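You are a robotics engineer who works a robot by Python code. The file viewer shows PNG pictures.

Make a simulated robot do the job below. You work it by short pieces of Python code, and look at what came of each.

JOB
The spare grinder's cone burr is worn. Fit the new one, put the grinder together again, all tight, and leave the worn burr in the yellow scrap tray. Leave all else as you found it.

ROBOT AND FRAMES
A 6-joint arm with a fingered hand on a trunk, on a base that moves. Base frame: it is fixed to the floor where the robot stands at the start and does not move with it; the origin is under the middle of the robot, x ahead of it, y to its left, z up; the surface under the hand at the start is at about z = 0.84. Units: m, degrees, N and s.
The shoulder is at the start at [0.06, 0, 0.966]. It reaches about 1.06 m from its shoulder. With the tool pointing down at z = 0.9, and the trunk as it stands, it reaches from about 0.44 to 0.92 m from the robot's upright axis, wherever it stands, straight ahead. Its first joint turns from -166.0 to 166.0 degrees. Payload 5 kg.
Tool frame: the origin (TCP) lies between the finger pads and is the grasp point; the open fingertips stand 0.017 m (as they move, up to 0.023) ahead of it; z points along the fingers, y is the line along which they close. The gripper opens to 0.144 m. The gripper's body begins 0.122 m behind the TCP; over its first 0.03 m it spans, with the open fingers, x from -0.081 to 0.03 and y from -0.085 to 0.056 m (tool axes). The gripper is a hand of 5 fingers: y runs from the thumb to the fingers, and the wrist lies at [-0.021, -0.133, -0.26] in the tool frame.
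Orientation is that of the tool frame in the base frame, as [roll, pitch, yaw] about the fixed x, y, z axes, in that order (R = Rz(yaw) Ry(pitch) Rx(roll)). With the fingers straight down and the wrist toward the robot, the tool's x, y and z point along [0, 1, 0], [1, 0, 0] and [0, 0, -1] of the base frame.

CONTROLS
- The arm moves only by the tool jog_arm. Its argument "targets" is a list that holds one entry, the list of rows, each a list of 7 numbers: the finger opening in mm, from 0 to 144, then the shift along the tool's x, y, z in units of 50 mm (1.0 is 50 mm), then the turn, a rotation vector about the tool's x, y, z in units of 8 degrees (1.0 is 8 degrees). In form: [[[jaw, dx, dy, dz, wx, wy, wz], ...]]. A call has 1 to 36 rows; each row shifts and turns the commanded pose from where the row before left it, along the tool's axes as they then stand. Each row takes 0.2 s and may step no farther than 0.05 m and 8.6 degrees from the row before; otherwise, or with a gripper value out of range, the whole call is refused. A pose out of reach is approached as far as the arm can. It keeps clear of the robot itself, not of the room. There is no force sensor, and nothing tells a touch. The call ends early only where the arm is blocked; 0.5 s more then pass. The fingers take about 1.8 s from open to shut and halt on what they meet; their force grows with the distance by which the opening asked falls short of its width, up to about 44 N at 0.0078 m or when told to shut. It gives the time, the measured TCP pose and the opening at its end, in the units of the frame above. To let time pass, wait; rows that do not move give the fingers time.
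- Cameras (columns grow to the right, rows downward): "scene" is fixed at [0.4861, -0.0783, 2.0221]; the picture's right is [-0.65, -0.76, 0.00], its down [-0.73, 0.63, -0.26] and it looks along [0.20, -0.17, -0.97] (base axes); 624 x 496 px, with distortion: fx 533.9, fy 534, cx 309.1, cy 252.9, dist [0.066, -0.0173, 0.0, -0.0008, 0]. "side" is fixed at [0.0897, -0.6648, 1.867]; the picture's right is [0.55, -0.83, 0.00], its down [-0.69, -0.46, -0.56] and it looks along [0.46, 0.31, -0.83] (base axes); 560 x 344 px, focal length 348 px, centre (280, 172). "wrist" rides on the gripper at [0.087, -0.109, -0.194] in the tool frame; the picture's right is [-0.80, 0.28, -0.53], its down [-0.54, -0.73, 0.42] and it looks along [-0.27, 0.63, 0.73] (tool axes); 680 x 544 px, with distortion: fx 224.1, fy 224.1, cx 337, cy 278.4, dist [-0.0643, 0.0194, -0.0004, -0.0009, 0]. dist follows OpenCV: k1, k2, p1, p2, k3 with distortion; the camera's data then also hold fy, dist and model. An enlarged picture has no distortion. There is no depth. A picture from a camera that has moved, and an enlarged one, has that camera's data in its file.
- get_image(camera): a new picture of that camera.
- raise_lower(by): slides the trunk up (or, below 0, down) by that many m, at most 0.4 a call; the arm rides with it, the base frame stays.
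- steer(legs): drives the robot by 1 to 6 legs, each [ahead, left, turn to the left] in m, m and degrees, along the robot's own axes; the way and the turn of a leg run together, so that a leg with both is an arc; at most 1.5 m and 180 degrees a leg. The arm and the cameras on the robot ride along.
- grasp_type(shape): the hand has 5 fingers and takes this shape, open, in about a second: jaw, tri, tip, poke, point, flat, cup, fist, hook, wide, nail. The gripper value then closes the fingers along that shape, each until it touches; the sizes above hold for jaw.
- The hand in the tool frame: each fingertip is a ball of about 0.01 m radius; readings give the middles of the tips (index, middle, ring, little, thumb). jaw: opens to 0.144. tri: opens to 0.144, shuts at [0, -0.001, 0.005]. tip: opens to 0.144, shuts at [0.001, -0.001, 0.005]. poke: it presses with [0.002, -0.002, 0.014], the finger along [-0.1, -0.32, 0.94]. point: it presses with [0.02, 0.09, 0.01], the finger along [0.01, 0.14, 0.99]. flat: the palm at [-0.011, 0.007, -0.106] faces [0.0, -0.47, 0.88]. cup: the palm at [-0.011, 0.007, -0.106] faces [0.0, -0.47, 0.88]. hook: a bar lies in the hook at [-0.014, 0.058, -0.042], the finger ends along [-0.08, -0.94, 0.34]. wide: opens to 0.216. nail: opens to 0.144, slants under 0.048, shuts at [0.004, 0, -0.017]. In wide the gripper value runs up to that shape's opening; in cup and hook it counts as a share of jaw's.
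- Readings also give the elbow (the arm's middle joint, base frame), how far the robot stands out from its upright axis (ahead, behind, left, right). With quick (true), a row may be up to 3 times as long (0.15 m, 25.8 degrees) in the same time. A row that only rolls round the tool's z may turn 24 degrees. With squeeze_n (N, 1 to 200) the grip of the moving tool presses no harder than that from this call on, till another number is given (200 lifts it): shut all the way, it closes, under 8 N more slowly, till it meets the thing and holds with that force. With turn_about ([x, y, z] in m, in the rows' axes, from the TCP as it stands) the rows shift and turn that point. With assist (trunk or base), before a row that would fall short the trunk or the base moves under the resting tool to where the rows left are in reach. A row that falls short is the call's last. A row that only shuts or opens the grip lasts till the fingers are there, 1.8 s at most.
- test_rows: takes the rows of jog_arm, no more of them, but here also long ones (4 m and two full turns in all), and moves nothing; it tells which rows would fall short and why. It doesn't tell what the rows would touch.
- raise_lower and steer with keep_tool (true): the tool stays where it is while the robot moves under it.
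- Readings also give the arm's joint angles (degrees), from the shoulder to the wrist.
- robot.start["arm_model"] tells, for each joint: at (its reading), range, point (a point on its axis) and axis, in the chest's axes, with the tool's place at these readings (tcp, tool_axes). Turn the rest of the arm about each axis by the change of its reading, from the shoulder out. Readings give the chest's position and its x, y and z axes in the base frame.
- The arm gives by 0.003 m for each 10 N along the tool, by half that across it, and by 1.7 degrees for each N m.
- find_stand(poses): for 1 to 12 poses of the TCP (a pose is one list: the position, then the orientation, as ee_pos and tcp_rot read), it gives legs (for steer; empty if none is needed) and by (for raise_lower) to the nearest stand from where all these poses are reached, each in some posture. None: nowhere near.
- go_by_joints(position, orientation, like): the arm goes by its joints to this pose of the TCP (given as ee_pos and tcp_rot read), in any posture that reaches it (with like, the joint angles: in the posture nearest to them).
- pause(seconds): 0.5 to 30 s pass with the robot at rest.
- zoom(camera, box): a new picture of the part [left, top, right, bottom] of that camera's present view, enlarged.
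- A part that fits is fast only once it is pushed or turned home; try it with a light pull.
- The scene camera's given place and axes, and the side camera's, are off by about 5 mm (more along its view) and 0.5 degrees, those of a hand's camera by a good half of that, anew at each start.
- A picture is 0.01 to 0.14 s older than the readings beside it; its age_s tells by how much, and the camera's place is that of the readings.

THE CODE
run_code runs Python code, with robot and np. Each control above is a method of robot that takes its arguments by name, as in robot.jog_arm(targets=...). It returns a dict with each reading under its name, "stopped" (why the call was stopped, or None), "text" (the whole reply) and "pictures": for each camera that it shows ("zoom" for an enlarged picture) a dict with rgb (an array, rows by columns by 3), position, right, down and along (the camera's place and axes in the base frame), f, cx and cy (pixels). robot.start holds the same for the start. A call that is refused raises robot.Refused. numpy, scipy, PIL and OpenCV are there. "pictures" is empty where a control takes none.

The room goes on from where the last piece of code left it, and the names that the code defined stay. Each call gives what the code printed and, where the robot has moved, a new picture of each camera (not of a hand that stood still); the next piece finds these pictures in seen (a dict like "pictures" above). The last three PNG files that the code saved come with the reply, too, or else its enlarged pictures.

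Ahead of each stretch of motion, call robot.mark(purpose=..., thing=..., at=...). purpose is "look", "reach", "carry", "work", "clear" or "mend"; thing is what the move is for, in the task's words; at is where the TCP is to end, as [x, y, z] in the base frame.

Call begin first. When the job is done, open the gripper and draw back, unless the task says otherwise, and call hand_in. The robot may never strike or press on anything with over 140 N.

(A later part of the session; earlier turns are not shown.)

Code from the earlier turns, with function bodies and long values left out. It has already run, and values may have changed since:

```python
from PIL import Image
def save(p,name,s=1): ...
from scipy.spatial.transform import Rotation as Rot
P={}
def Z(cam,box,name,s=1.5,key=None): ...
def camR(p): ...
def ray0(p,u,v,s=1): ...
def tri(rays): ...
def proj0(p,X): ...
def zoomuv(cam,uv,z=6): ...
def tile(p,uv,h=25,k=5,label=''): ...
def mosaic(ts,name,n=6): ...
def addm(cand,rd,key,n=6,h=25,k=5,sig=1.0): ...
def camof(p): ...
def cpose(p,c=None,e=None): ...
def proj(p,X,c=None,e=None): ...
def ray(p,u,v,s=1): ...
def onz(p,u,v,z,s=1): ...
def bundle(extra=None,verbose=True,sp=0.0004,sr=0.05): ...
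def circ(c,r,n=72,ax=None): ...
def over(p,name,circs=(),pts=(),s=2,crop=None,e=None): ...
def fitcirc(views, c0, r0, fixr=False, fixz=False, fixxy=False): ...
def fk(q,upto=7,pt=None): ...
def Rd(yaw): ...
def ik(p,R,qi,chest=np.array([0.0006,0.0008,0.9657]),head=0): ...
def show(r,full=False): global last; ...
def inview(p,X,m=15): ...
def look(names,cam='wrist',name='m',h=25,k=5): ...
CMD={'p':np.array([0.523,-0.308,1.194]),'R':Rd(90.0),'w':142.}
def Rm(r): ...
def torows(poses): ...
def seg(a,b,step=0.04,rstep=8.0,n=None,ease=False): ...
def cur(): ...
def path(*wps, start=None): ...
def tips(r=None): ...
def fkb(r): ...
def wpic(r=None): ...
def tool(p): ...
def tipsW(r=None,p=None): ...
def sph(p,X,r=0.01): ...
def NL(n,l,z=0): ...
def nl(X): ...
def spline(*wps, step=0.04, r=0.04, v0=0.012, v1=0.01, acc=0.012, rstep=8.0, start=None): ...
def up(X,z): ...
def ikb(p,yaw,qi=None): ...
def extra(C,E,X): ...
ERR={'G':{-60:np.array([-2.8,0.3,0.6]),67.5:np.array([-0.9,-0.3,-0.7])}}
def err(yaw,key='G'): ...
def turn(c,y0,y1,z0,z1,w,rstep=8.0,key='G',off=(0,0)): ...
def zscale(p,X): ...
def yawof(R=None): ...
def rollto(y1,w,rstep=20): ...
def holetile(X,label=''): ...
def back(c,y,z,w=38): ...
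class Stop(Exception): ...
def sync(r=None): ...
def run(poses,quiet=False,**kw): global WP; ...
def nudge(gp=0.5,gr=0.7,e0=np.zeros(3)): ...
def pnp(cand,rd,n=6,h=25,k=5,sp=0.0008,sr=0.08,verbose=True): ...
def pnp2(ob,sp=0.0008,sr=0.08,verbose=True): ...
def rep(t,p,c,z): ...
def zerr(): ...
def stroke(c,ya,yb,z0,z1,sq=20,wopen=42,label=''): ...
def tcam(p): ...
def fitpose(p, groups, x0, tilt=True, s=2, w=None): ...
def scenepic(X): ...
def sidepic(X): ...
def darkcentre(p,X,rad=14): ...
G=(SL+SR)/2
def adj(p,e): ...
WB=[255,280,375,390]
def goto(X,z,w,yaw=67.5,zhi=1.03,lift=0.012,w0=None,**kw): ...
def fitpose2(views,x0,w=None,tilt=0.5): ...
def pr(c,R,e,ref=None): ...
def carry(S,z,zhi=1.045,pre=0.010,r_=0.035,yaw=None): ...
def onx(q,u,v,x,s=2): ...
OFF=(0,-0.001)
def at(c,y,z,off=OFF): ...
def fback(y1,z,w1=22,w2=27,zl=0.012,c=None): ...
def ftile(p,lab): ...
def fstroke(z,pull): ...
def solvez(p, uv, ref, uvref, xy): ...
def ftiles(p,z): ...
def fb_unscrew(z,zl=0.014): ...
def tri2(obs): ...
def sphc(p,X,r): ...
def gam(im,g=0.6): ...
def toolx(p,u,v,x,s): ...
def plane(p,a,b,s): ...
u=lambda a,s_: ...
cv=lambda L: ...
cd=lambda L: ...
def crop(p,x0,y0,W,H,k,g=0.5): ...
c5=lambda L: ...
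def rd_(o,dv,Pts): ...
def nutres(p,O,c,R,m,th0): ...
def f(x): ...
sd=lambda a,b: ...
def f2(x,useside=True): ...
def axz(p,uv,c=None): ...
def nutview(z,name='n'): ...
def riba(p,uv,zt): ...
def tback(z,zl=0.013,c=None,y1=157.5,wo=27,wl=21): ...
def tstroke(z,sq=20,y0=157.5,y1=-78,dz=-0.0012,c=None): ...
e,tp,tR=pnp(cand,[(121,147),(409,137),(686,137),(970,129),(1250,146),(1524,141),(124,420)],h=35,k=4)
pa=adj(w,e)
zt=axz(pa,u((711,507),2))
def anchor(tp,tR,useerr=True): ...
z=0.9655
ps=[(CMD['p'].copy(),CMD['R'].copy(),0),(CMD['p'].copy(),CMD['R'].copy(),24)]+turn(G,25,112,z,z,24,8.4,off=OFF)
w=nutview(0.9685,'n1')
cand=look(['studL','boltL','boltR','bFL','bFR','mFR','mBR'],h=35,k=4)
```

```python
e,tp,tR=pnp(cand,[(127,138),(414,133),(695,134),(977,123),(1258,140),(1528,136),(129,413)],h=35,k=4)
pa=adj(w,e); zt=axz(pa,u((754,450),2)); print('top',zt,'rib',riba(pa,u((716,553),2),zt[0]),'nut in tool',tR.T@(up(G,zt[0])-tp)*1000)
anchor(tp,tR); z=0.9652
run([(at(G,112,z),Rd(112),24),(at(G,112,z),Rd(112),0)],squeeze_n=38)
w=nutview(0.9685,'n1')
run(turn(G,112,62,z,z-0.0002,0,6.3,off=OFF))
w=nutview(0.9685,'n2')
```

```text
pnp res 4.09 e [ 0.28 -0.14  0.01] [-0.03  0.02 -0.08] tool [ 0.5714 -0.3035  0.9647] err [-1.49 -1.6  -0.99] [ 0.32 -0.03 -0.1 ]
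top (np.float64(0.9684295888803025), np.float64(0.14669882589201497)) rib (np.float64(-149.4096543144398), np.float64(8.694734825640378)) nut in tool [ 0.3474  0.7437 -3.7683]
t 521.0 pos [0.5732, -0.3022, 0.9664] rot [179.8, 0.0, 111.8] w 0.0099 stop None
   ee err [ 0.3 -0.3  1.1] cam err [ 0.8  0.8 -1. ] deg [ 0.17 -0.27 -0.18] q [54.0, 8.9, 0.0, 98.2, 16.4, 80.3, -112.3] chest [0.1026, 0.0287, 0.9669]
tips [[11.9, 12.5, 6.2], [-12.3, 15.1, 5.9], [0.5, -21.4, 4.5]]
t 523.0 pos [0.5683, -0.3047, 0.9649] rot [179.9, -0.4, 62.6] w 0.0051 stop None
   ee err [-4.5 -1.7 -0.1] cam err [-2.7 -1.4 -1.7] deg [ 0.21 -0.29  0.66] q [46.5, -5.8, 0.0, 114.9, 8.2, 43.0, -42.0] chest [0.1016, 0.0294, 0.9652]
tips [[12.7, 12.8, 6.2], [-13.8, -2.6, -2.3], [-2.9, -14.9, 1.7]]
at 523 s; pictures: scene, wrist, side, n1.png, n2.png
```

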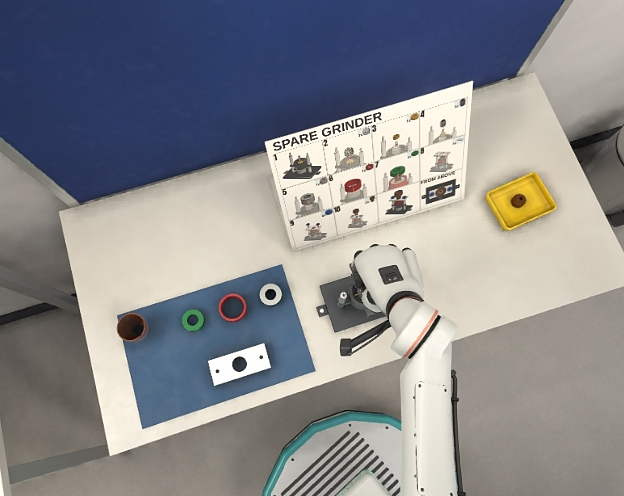

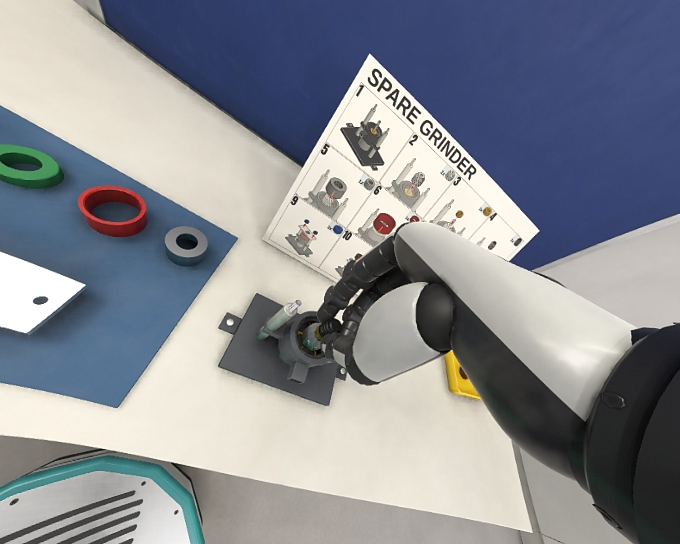

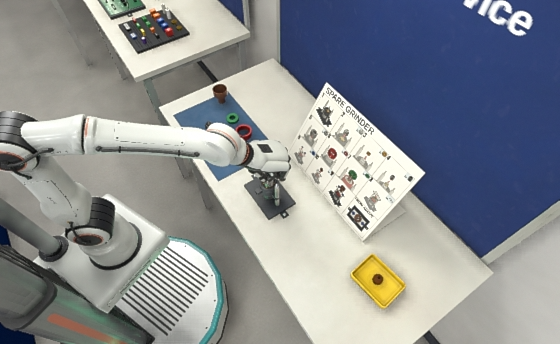

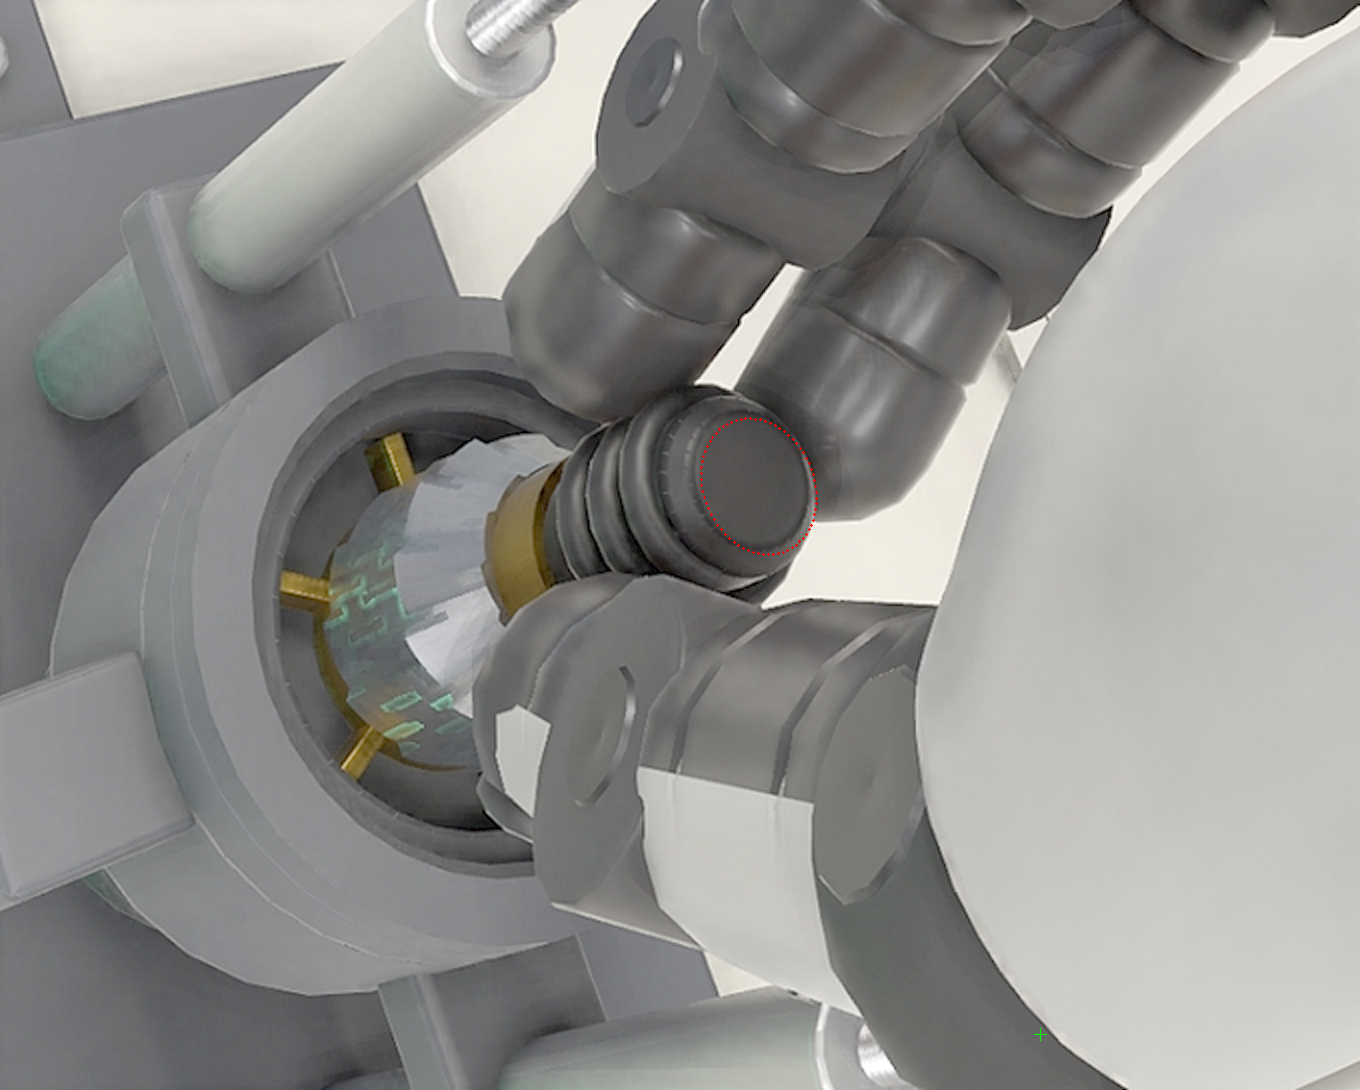

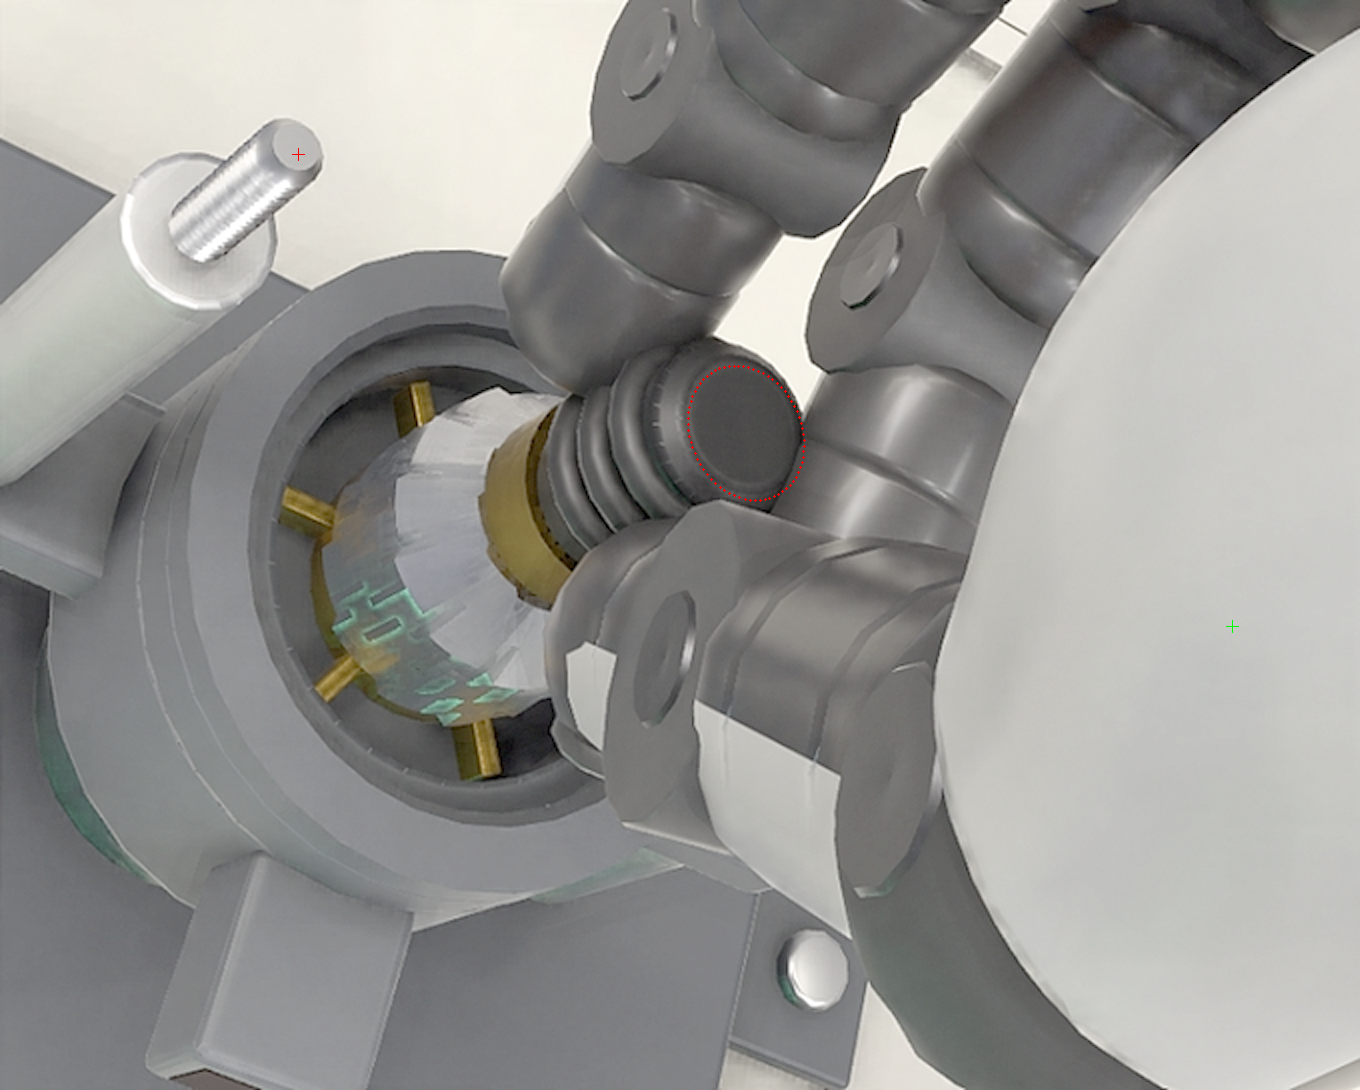

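```python
robot.mark(purpose='clear',thing='feed nut',at=[0.572,-0.303,0.968])
run([(CMD['p'].copy(),CMD['R'].copy(),0),(CMD['p'].copy(),CMD['R'].copy(),30)])
w=nutview(0.9685,'n1')
cand=look(['studL','boltL','boltR','bFL','bFR','mFR','mBR'],h=35,k=4)
```

```text
t 524.7 pos [0.5732, -0.3031, 0.9656] rot [180.0, 0.0, 62.2] w 0.0303 stop None
   ee err [ 0.4 -0.1  0.6] cam err [ 0.6 -0.2 -0.1] deg [ 0.03 -0.15  0.04] q [45.9, -5.8, 0.0, 114.7, 7.2, 42.7, -40.2] chest [0.1027, 0.0292, 0.9653]
tips [[12.5, 25.5, 4.8], [-13.1, 24.4, 5.0], [0.3, -28.2, 2.9]]
at 525 s; pictures: scene, wrist, side, n1.png, m.png
```

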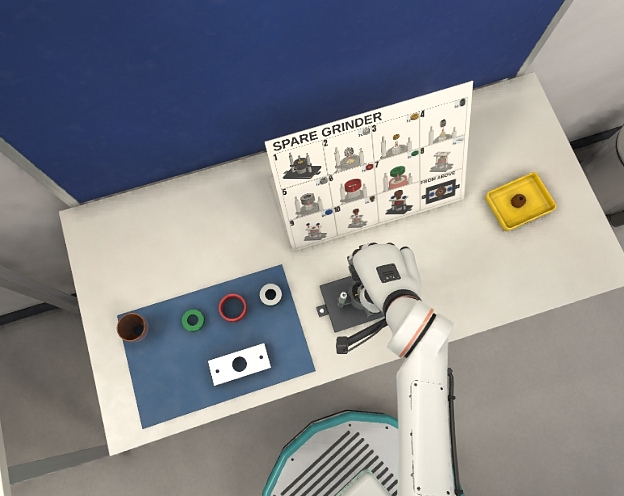

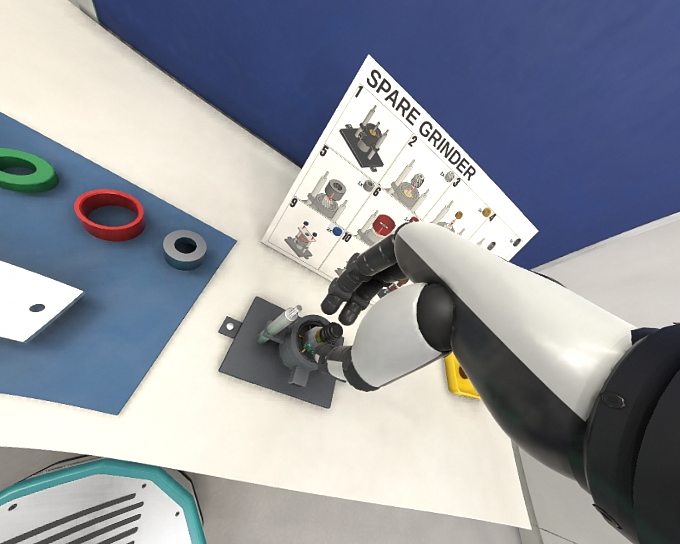

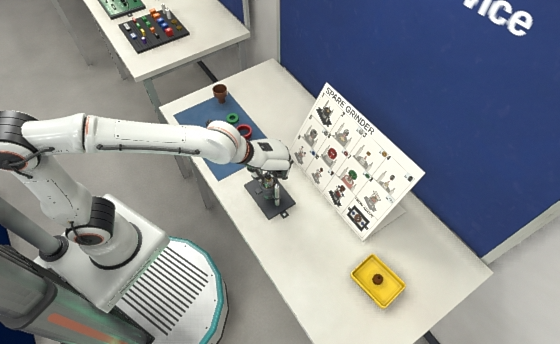

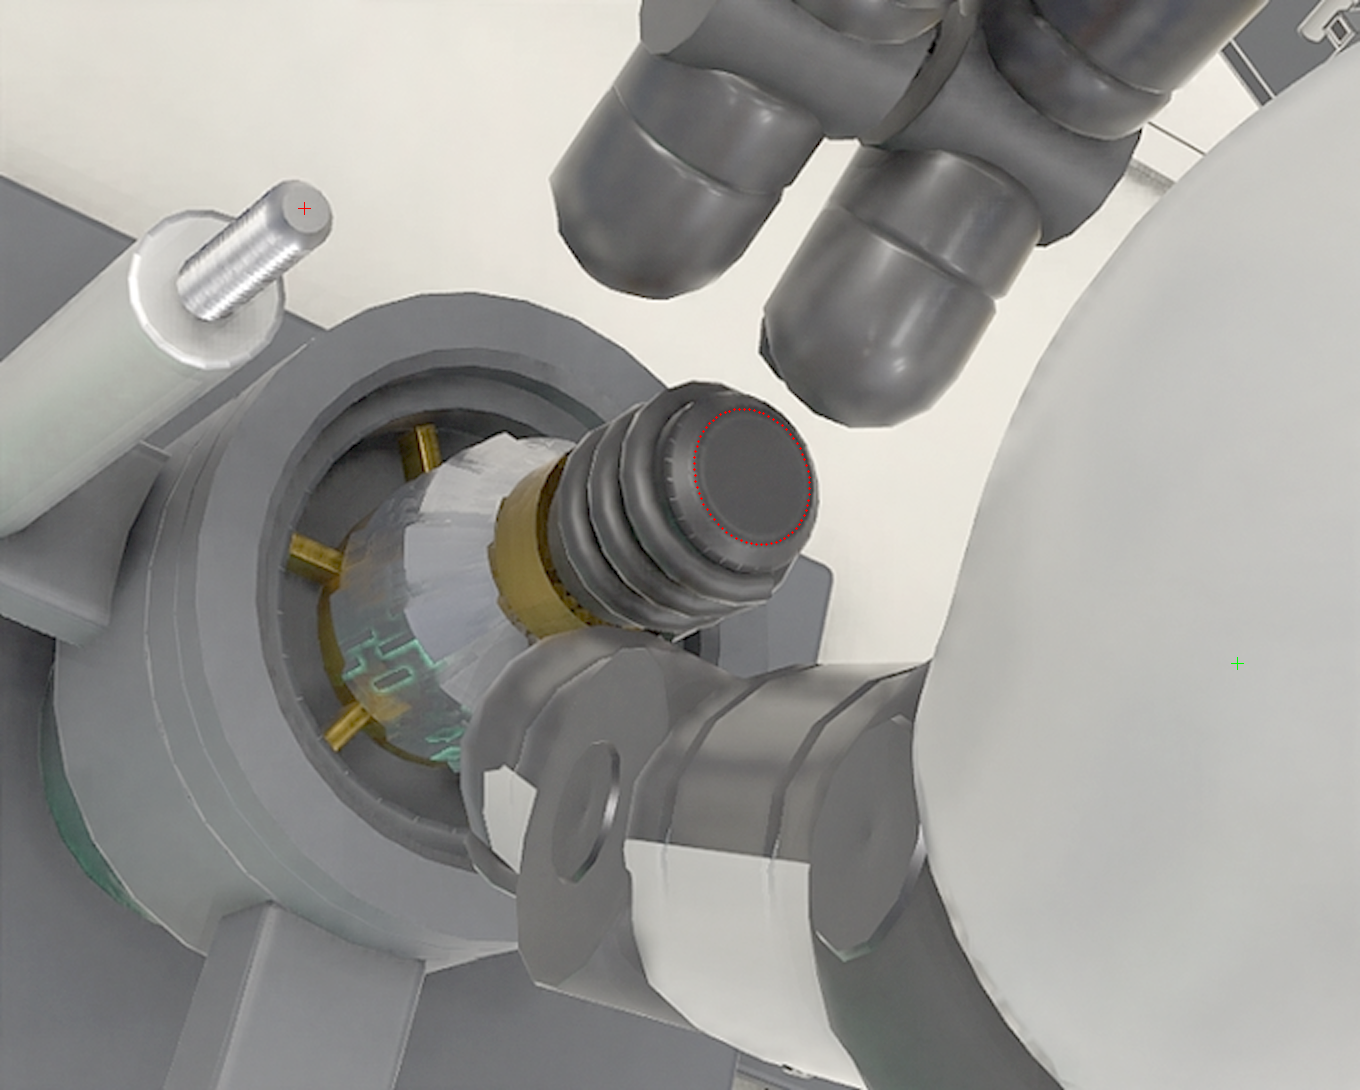

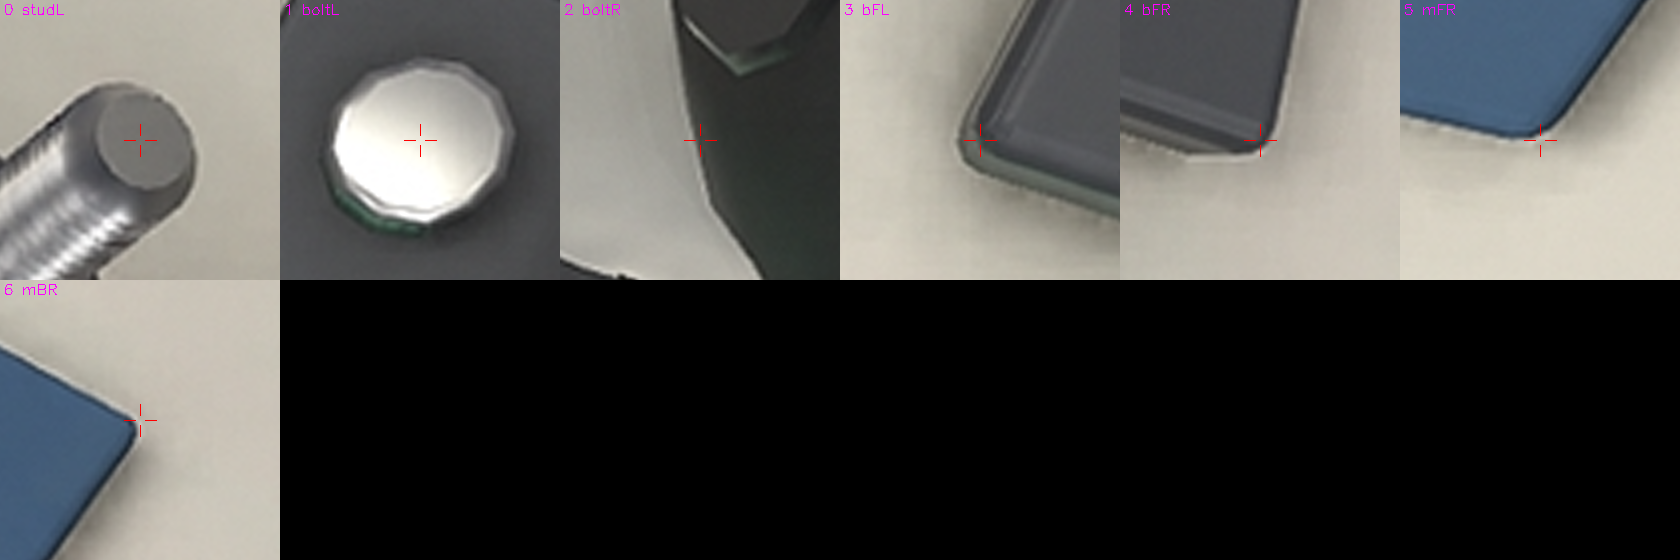

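```python
e,tp,tR=pnp(cand,[(145,139),(423,138),None,(974,137),(1256,150),(1532,140),(137,425)],h=35,k=4)
pa=adj(w,e); zt=axz(pa,u((756,476),2)); print('top',zt,'rib',riba(pa,u((773,578),2),zt[0]))
anchor(tp,tR)
RB=np.array([0.705,-0.153,0.8668]); s=scenepic(RB); Image.fromarray(over(s,None,circs=[(RB,0.024),(RB,0.0122)],s=2)).save('o.png')
Image.fromarray(crop(w,265,180,160,150,5)).save('c.png')
```

```text
pnp res 1.6 e [-0.24  0.22 -0.24] [-0.08 -0.04  0.07] tool [ 0.5735 -0.3032  0.965 ] err [ 0.69 -0.18 -0.09] [-0.05 -0.19  0.11]
top (np.float64(0.968929687791279), np.float64(0.0811567285088839)) rib (np.float64(-160.62465369134748), np.float64(8.505209153784676))
at 525 s; pictures: o.png, c.png
```

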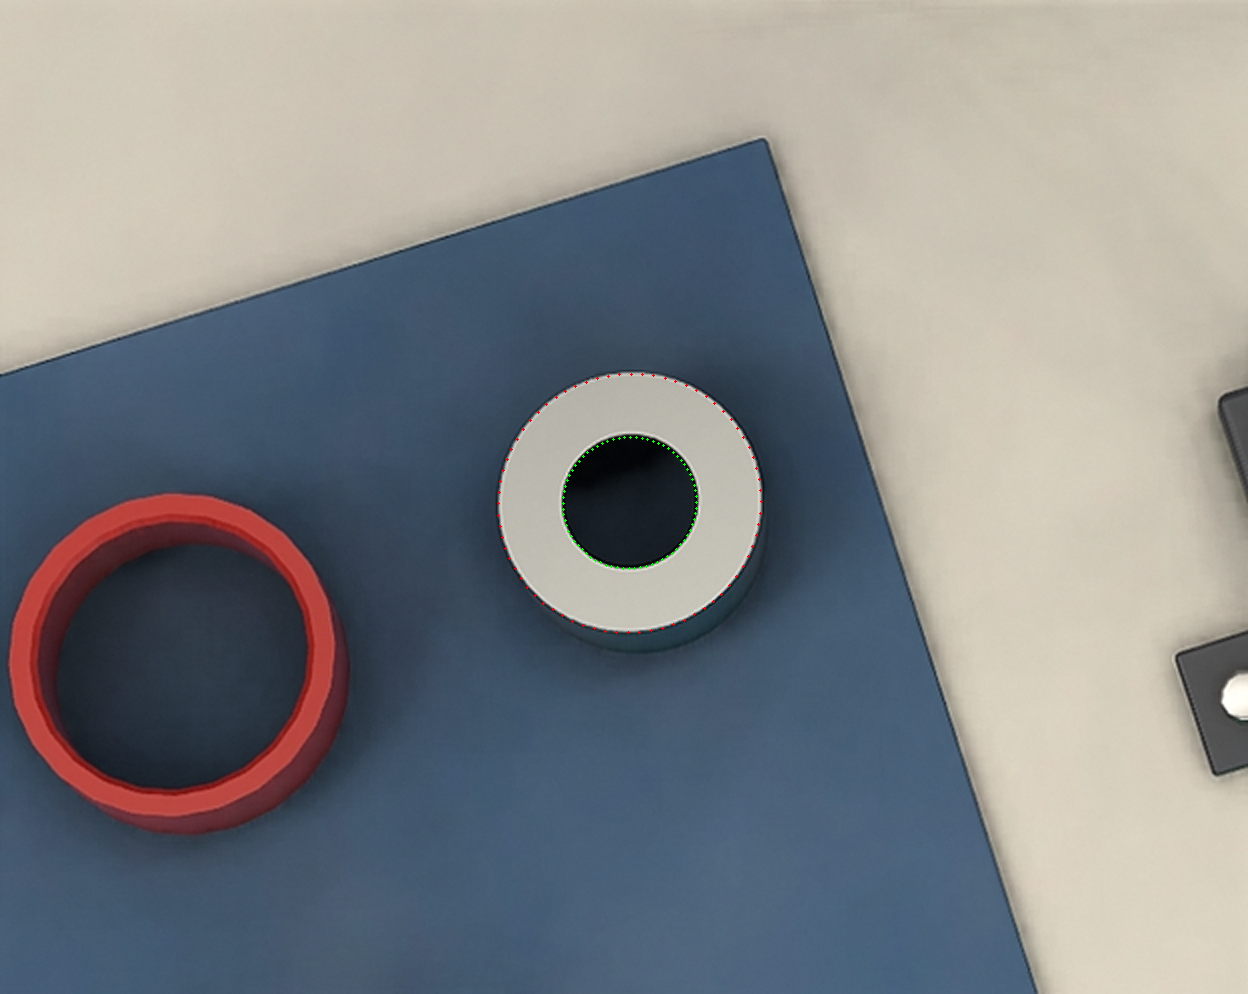

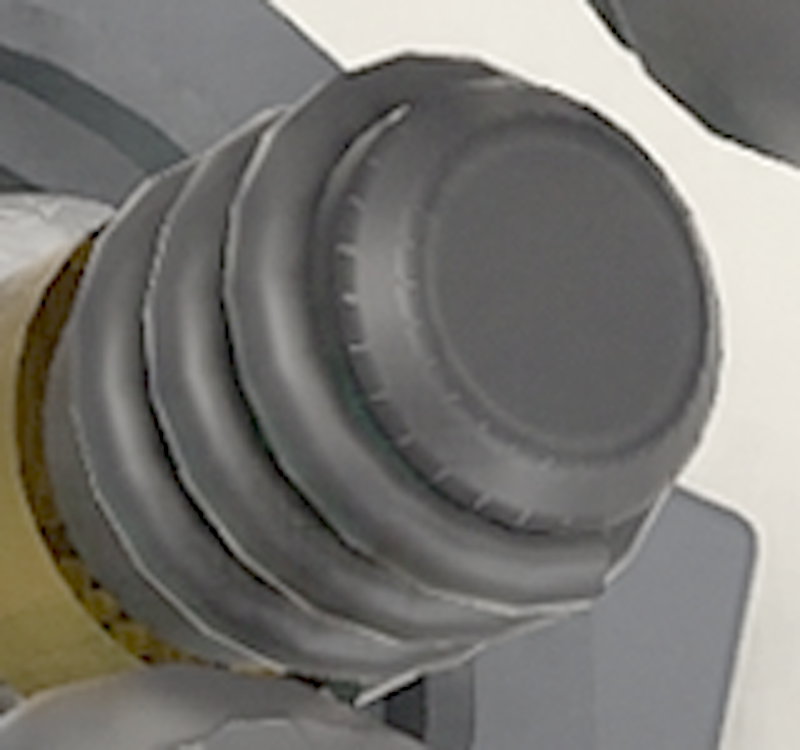

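```python
RB=np.array([0.7052,-0.1531,0.8668])
robot.mark(purpose='reach',thing='ring burr',at=[0.706,-0.1535,0.868])
T=RB-Rd(67.5)@[0,-0.0015,0]
ps=path(dict(p=CMD['p']+[0,0,0.014],step=0.007))
ps+=spline((up(CMD['p'],1.025),),(up(T,1.0),67.5,64),(up(T,0.893),67.5,64),start=ps[-1],r=0.05,v1=0.006,acc=0.009)
run(ps)
w=Z('wrist',WB,'w2',s=1.5)
```

```text
t 527.8 pos [0.7048, -0.1525, 0.8934] rot [-179.8, 0.3, 67.3] w 0.0633 stop None
   ee err [-1.8  1.2  0.4] cam err [-1.1  1.   0. ] deg [-0.33  0.15 -0.03] q [20.1, 3.2, 0.0, 115.4, -11.4, 28.4, -1.5] chest [0.103, 0.0295, 0.9653]
tips [[12.9, 41.5, 5.8], [-12.3, 42.0, 4.7], [0.2, -43.4, 4.0]]
at 528 s; pictures: scene, wrist, side, w2.png
```

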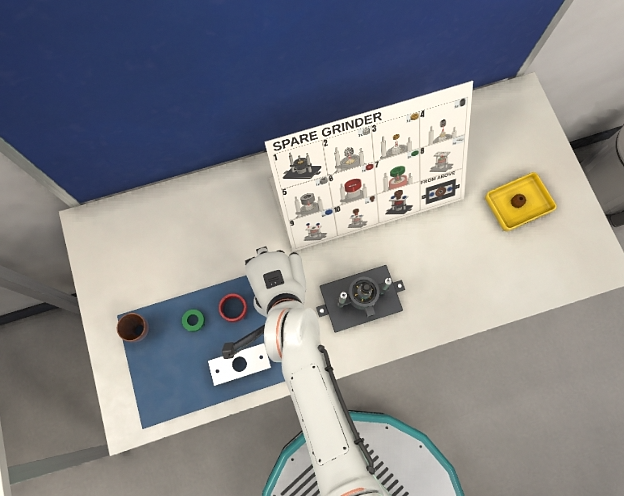

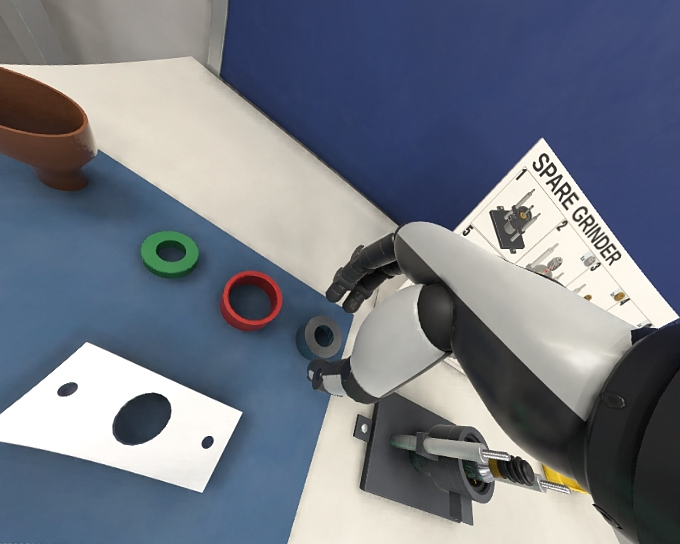

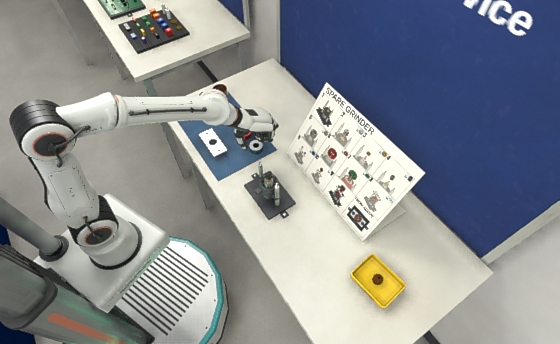

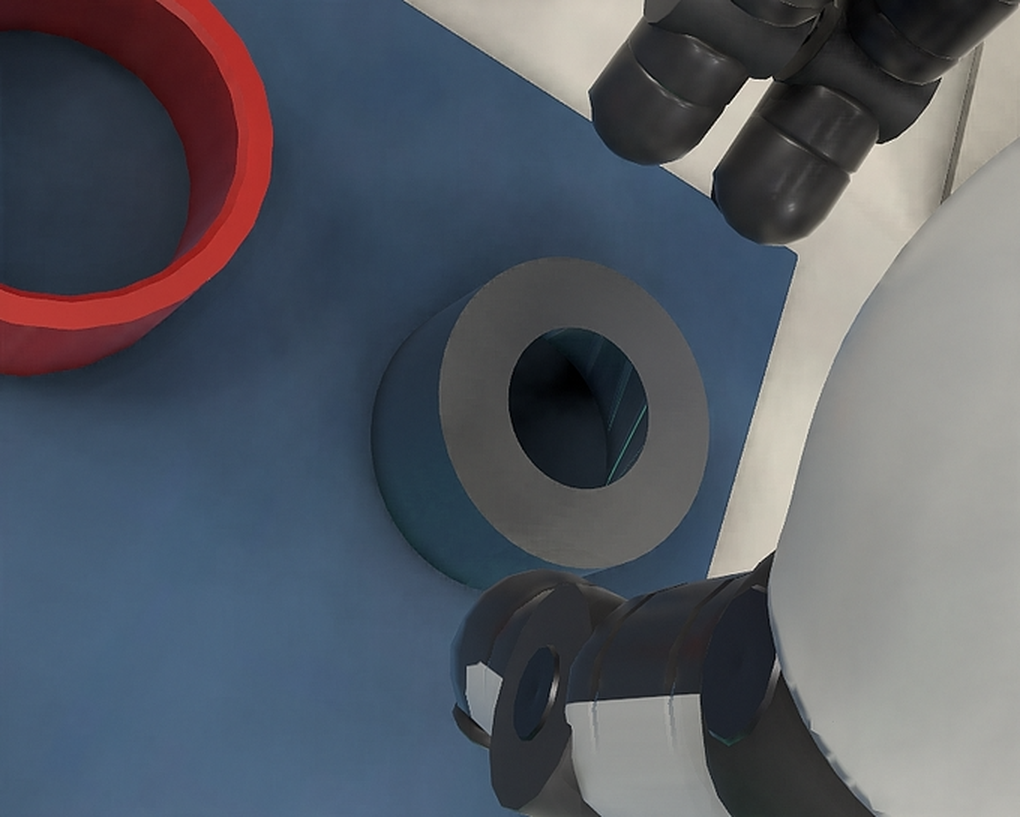

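```python
def meas():
    tp,tR=tool(WP); return (tp+np.array(last['ee_pos']))/2,tR
def intool(w,pts,r,ztop,s_=1.5):
    tpm,_=meas(); c,r_,res=fitcirc([(tcam(w),pts,s_)],np.array([0,0,ztop-tpm[2]]),r,fixz=True); print('in tool',np.round(c*1000*[1,-1,-1],2),'r',round(r_*1000,2),'res',round(res,2)); return c*[1,-1,-1]
def grab(ct,z,w,off=(0,-0.0015),step=0.006):
    tpm,_=meas(); d=CMD['R']@[ct[0]-off[0],ct[1]-off[1],0]; d[2]=z-tpm[2]
    return run(path(dict(p=CMD['p']+[d[0],d[1],d[2]*0.3],n=2,w=w),dict(p=CMD['p']+d,step=step)))
ct=intool(w,[(440,395),(470,297),(560,257),(650,295),(708,420),(680,525),(590,569),(490,520)],0.024,0.8668)
grab(ct,0.8682,62)
w=Z('wrist',WB,'w1',s=1.5)
```

```text
in tool [-1.02  0.03 26.42] r 23.94 res 0.33
t 529.3 pos [0.7068, -0.1537, 0.8683] rot [-179.8, 0.3, 67.3] w 0.0623 stop None
   ee err [-0.8  1.5  0.3] cam err [-0.6  0.1  0.2] deg [-0.22  0.12 -0.09] q [20.3, 5.4, 0.0, 116.6, -10.7, 24.6, -0.2] chest [0.103, 0.0295, 0.9653]
tips [[13.2, 41.2, 4.8], [-12.1, 41.0, 5.4], [0.1, -41.1, 4.4]]
at 529 s; pictures: scene, wrist, side, w1.png
```

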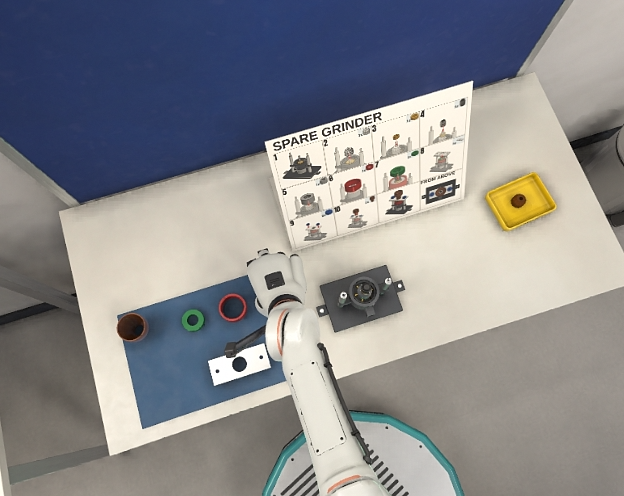

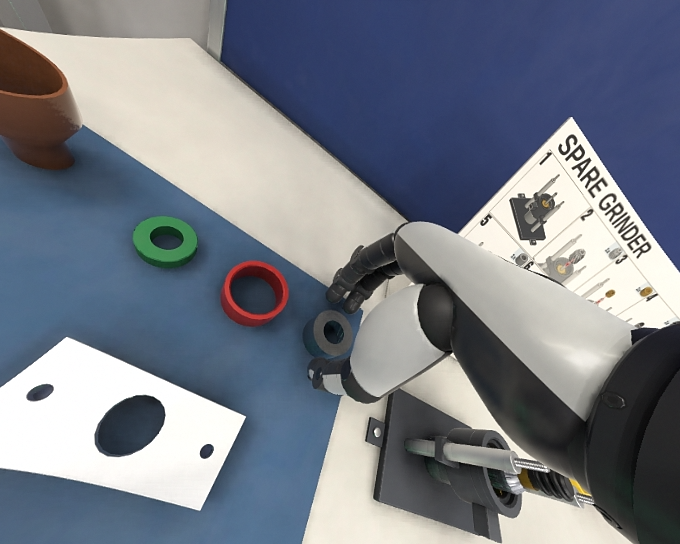

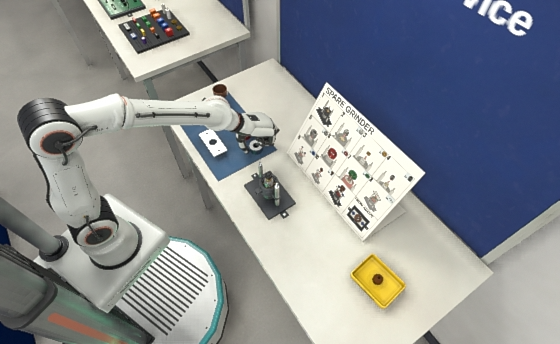

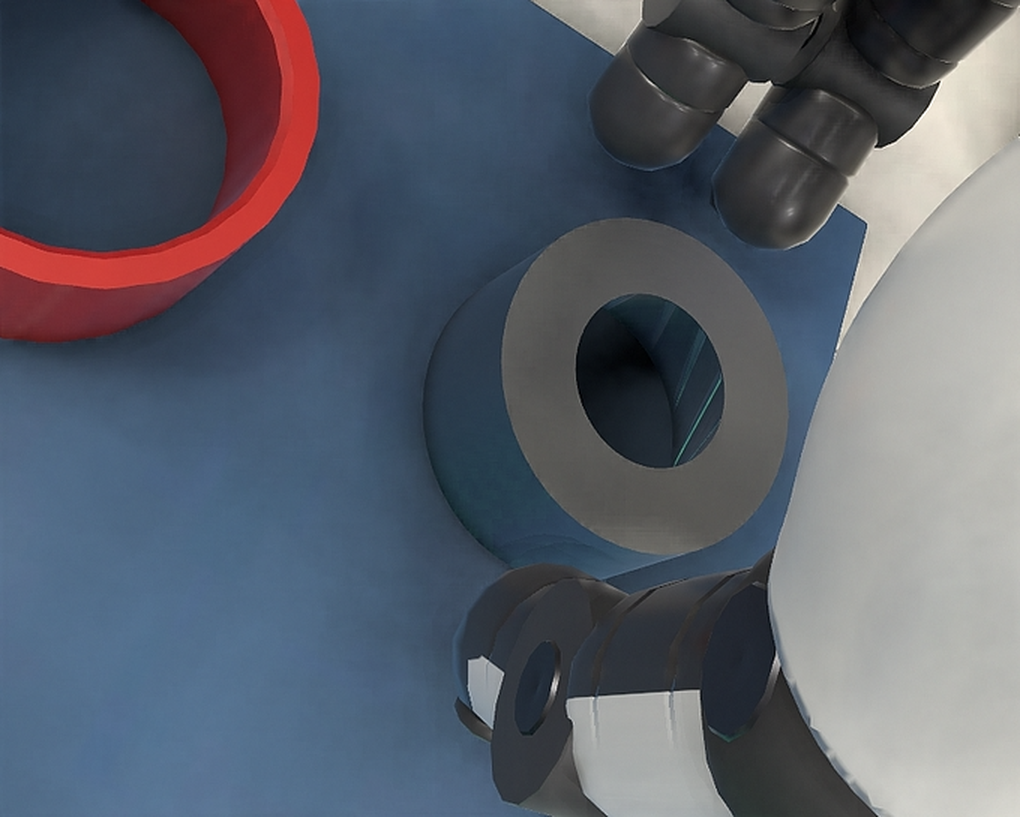

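```python
run(path(dict(w=0,n=1)),squeeze_n=18)
P['rb1']=Z('wrist',WB,'w1',s=1.2)
robot.mark(purpose='carry',thing='ring burr',at=[0.573,-0.3035,1.0])
T=up(G,1.002)-Rd(67.5)@[0,-0.0015,0]-[0.0005,0,0]
ps=path(dict(p=CMD['p']+[0,0,0.008],step=0.004))
ps+=spline((up(CMD['p'],1.05),),(up(T,1.05),),(up(T,1.01),),start=ps[-1],r=0.035,step=0.035,acc=0.01)
ps+=path(dict(p=T,step=0.005),start=ps[-1])
run(ps)
w=Z('wrist',WB,'w2',s=1.5); dd=Z('side',[240,140,300,190],'d1',s=2)
cand=look(['studL','boltL','mBR','mFR','bFL','bFR'],h=35,k=4)
```

```text
t 531.0 pos [0.707, -0.1553, 0.8689] rot [-179.8, 0.3, 67.3] w 0.0392 stop None
   ee err [-0.6 -0.1  0.9] cam err [-0.1  1.   0.6] deg [-0.27  0.11 -0.11] q [20.3, 5.3, 0.0, 116.7, -10.6, 24.4, -0.3] chest [0.103, 0.0295, 0.9652]
tips [[12.5, 25.9, 6.8], [-12.7, 26.6, 4.7], [0.8, -35.4, 3.8]]
t 534.7 pos [0.5727, -0.3041, 1.0028] rot [-179.7, 0.2, 67.3] w 0.0376 stop None
   ee err [-0.1 -0.6  0.8] cam err [0.  0.7 0.4] deg [-0.22  0.18 -0.03] q [47.3, -5.9, 0.0, 109.4, 7.3, 51.3, -49.0] chest [0.1027, 0.0291, 0.9652]
tips [[12.4, 25.8, 5.1], [-12.0, 26.0, 6.3], [0.8, -35.4, 3.8]]
at 535 s; pictures: scene, wrist, side, w2.png, d1.png, m.png
```

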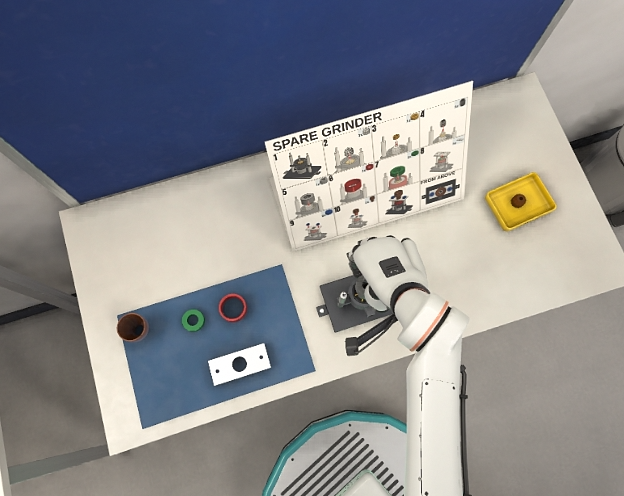

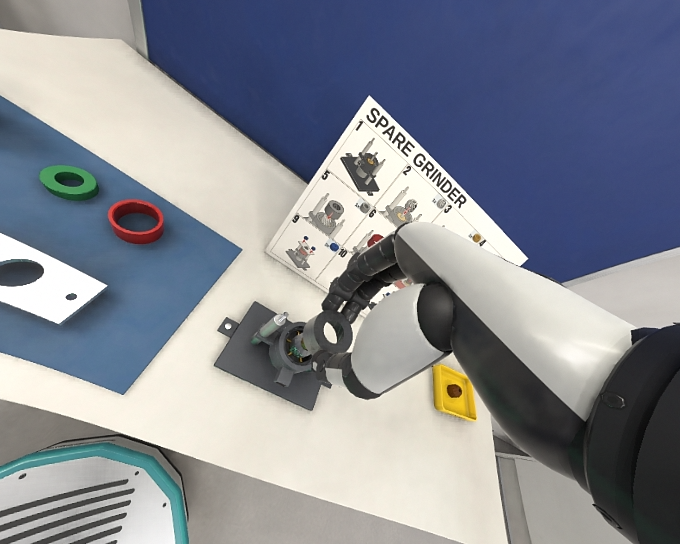

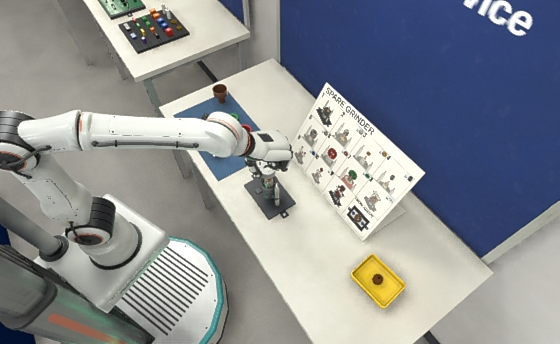

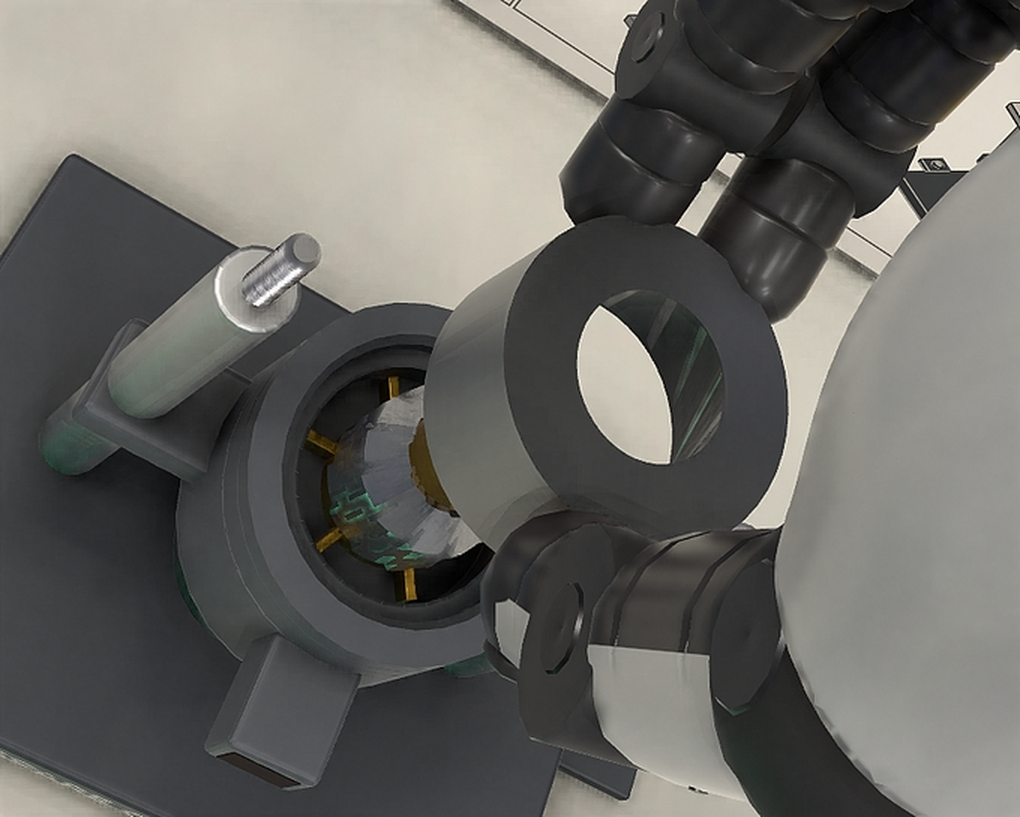

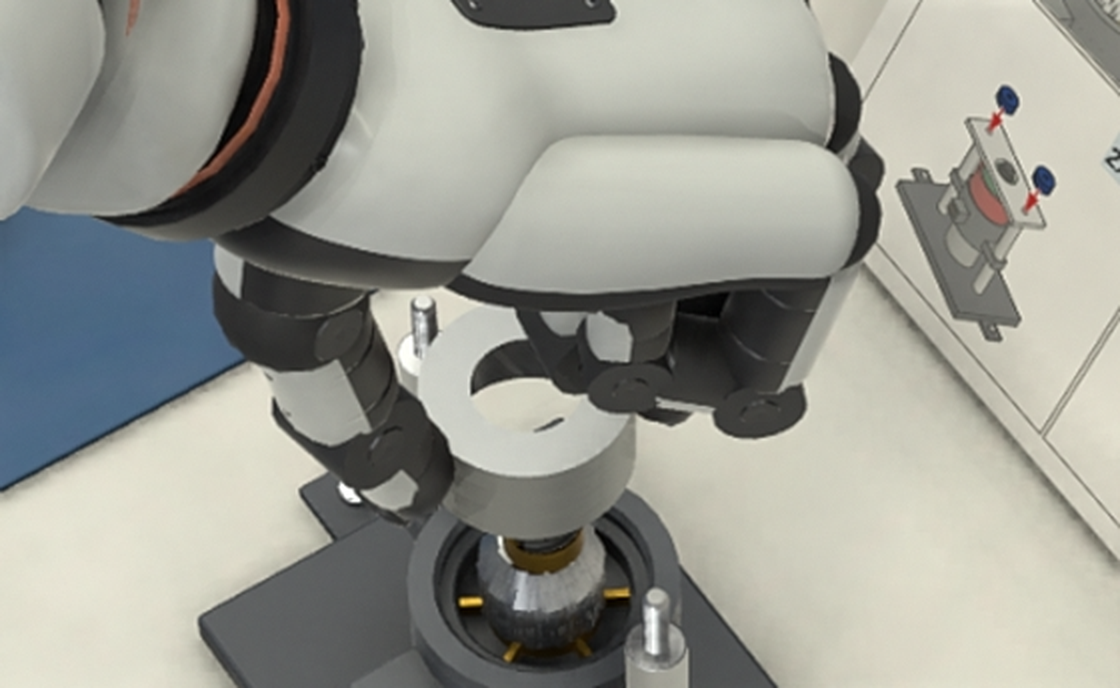

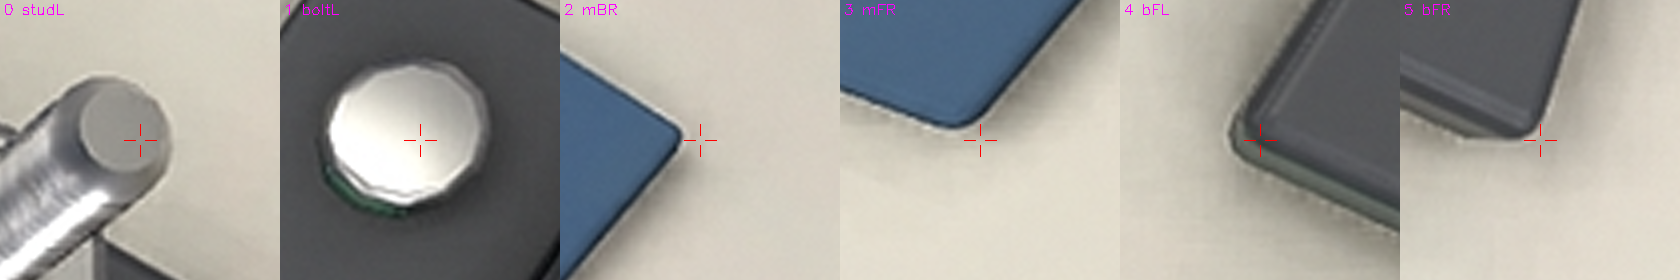

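```python
e,tp,tR=pnp(cand,[(120,127),(407,130),(683,135),(962,132),(1247,132),(1529,138)],h=35,k=4)
pa=adj(w,e)
g1=[(0.024,0,[(504,350),(515,290),(535,257),(620,215),(700,240),(765,315),(788,410),(770,490),(520,440),(555,495)]),
    (0.0122,0,[(577,362),(595,308),(640,289),(690,311),(724,390),(705,448),(665,464),(605,435)]),
    (0.024,-0.0265,[(423,400),(432,350),(450,315),(435,465),(465,520)])]
g2=[(0.024,0,[(418,385),(435,340),(470,310),(455,455),(520,476),(580,462),(625,425)]),(0.024,-0.0265,[(460,520),(530,538),(590,520),(628,480)])]
c,R,res=fitpose2([(pa,1.5,g1),(dd,2,g2)],tp+[0,0,-0.0015],w=[0.02,0.02,0.003])
B=c-0.0265*R[:,2]; print(c,R[:,2],res,np.degrees(np.arccos(R[2,2])),'top off',(c-up(G,c[2]))*1000,'bottom off',(B-up(G,B[2]))*1000,'tool',tR.T@(c-tp)*1000)
cs=[(c,0.024,R),(c,0.0122,R),(B,0.024,R),(up(G,0.921),0.032)]
over(pa,'o',circs=cs,s=2); 
```

```text
pnp res 1.66 e [-0.57 -0.85  0.14] [ 0.01 -0.03 -0.02] tool [ 0.5723 -0.3036  1.0025] err [-0.5  -0.1   0.51] [-0.21  0.15 -0.05]
[ 0.5701 -0.302   1.002 ] [-0.0051 -0.0031  1.    ] 0.9782885266443191 0.3405157760454664 top off [-1.7898  0.9315  0.    ] bottom off [-1.655   1.0129  0.    ] tool [ 0.6526 -2.6214  0.5525]
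at 535 s; pictures: o.png
```

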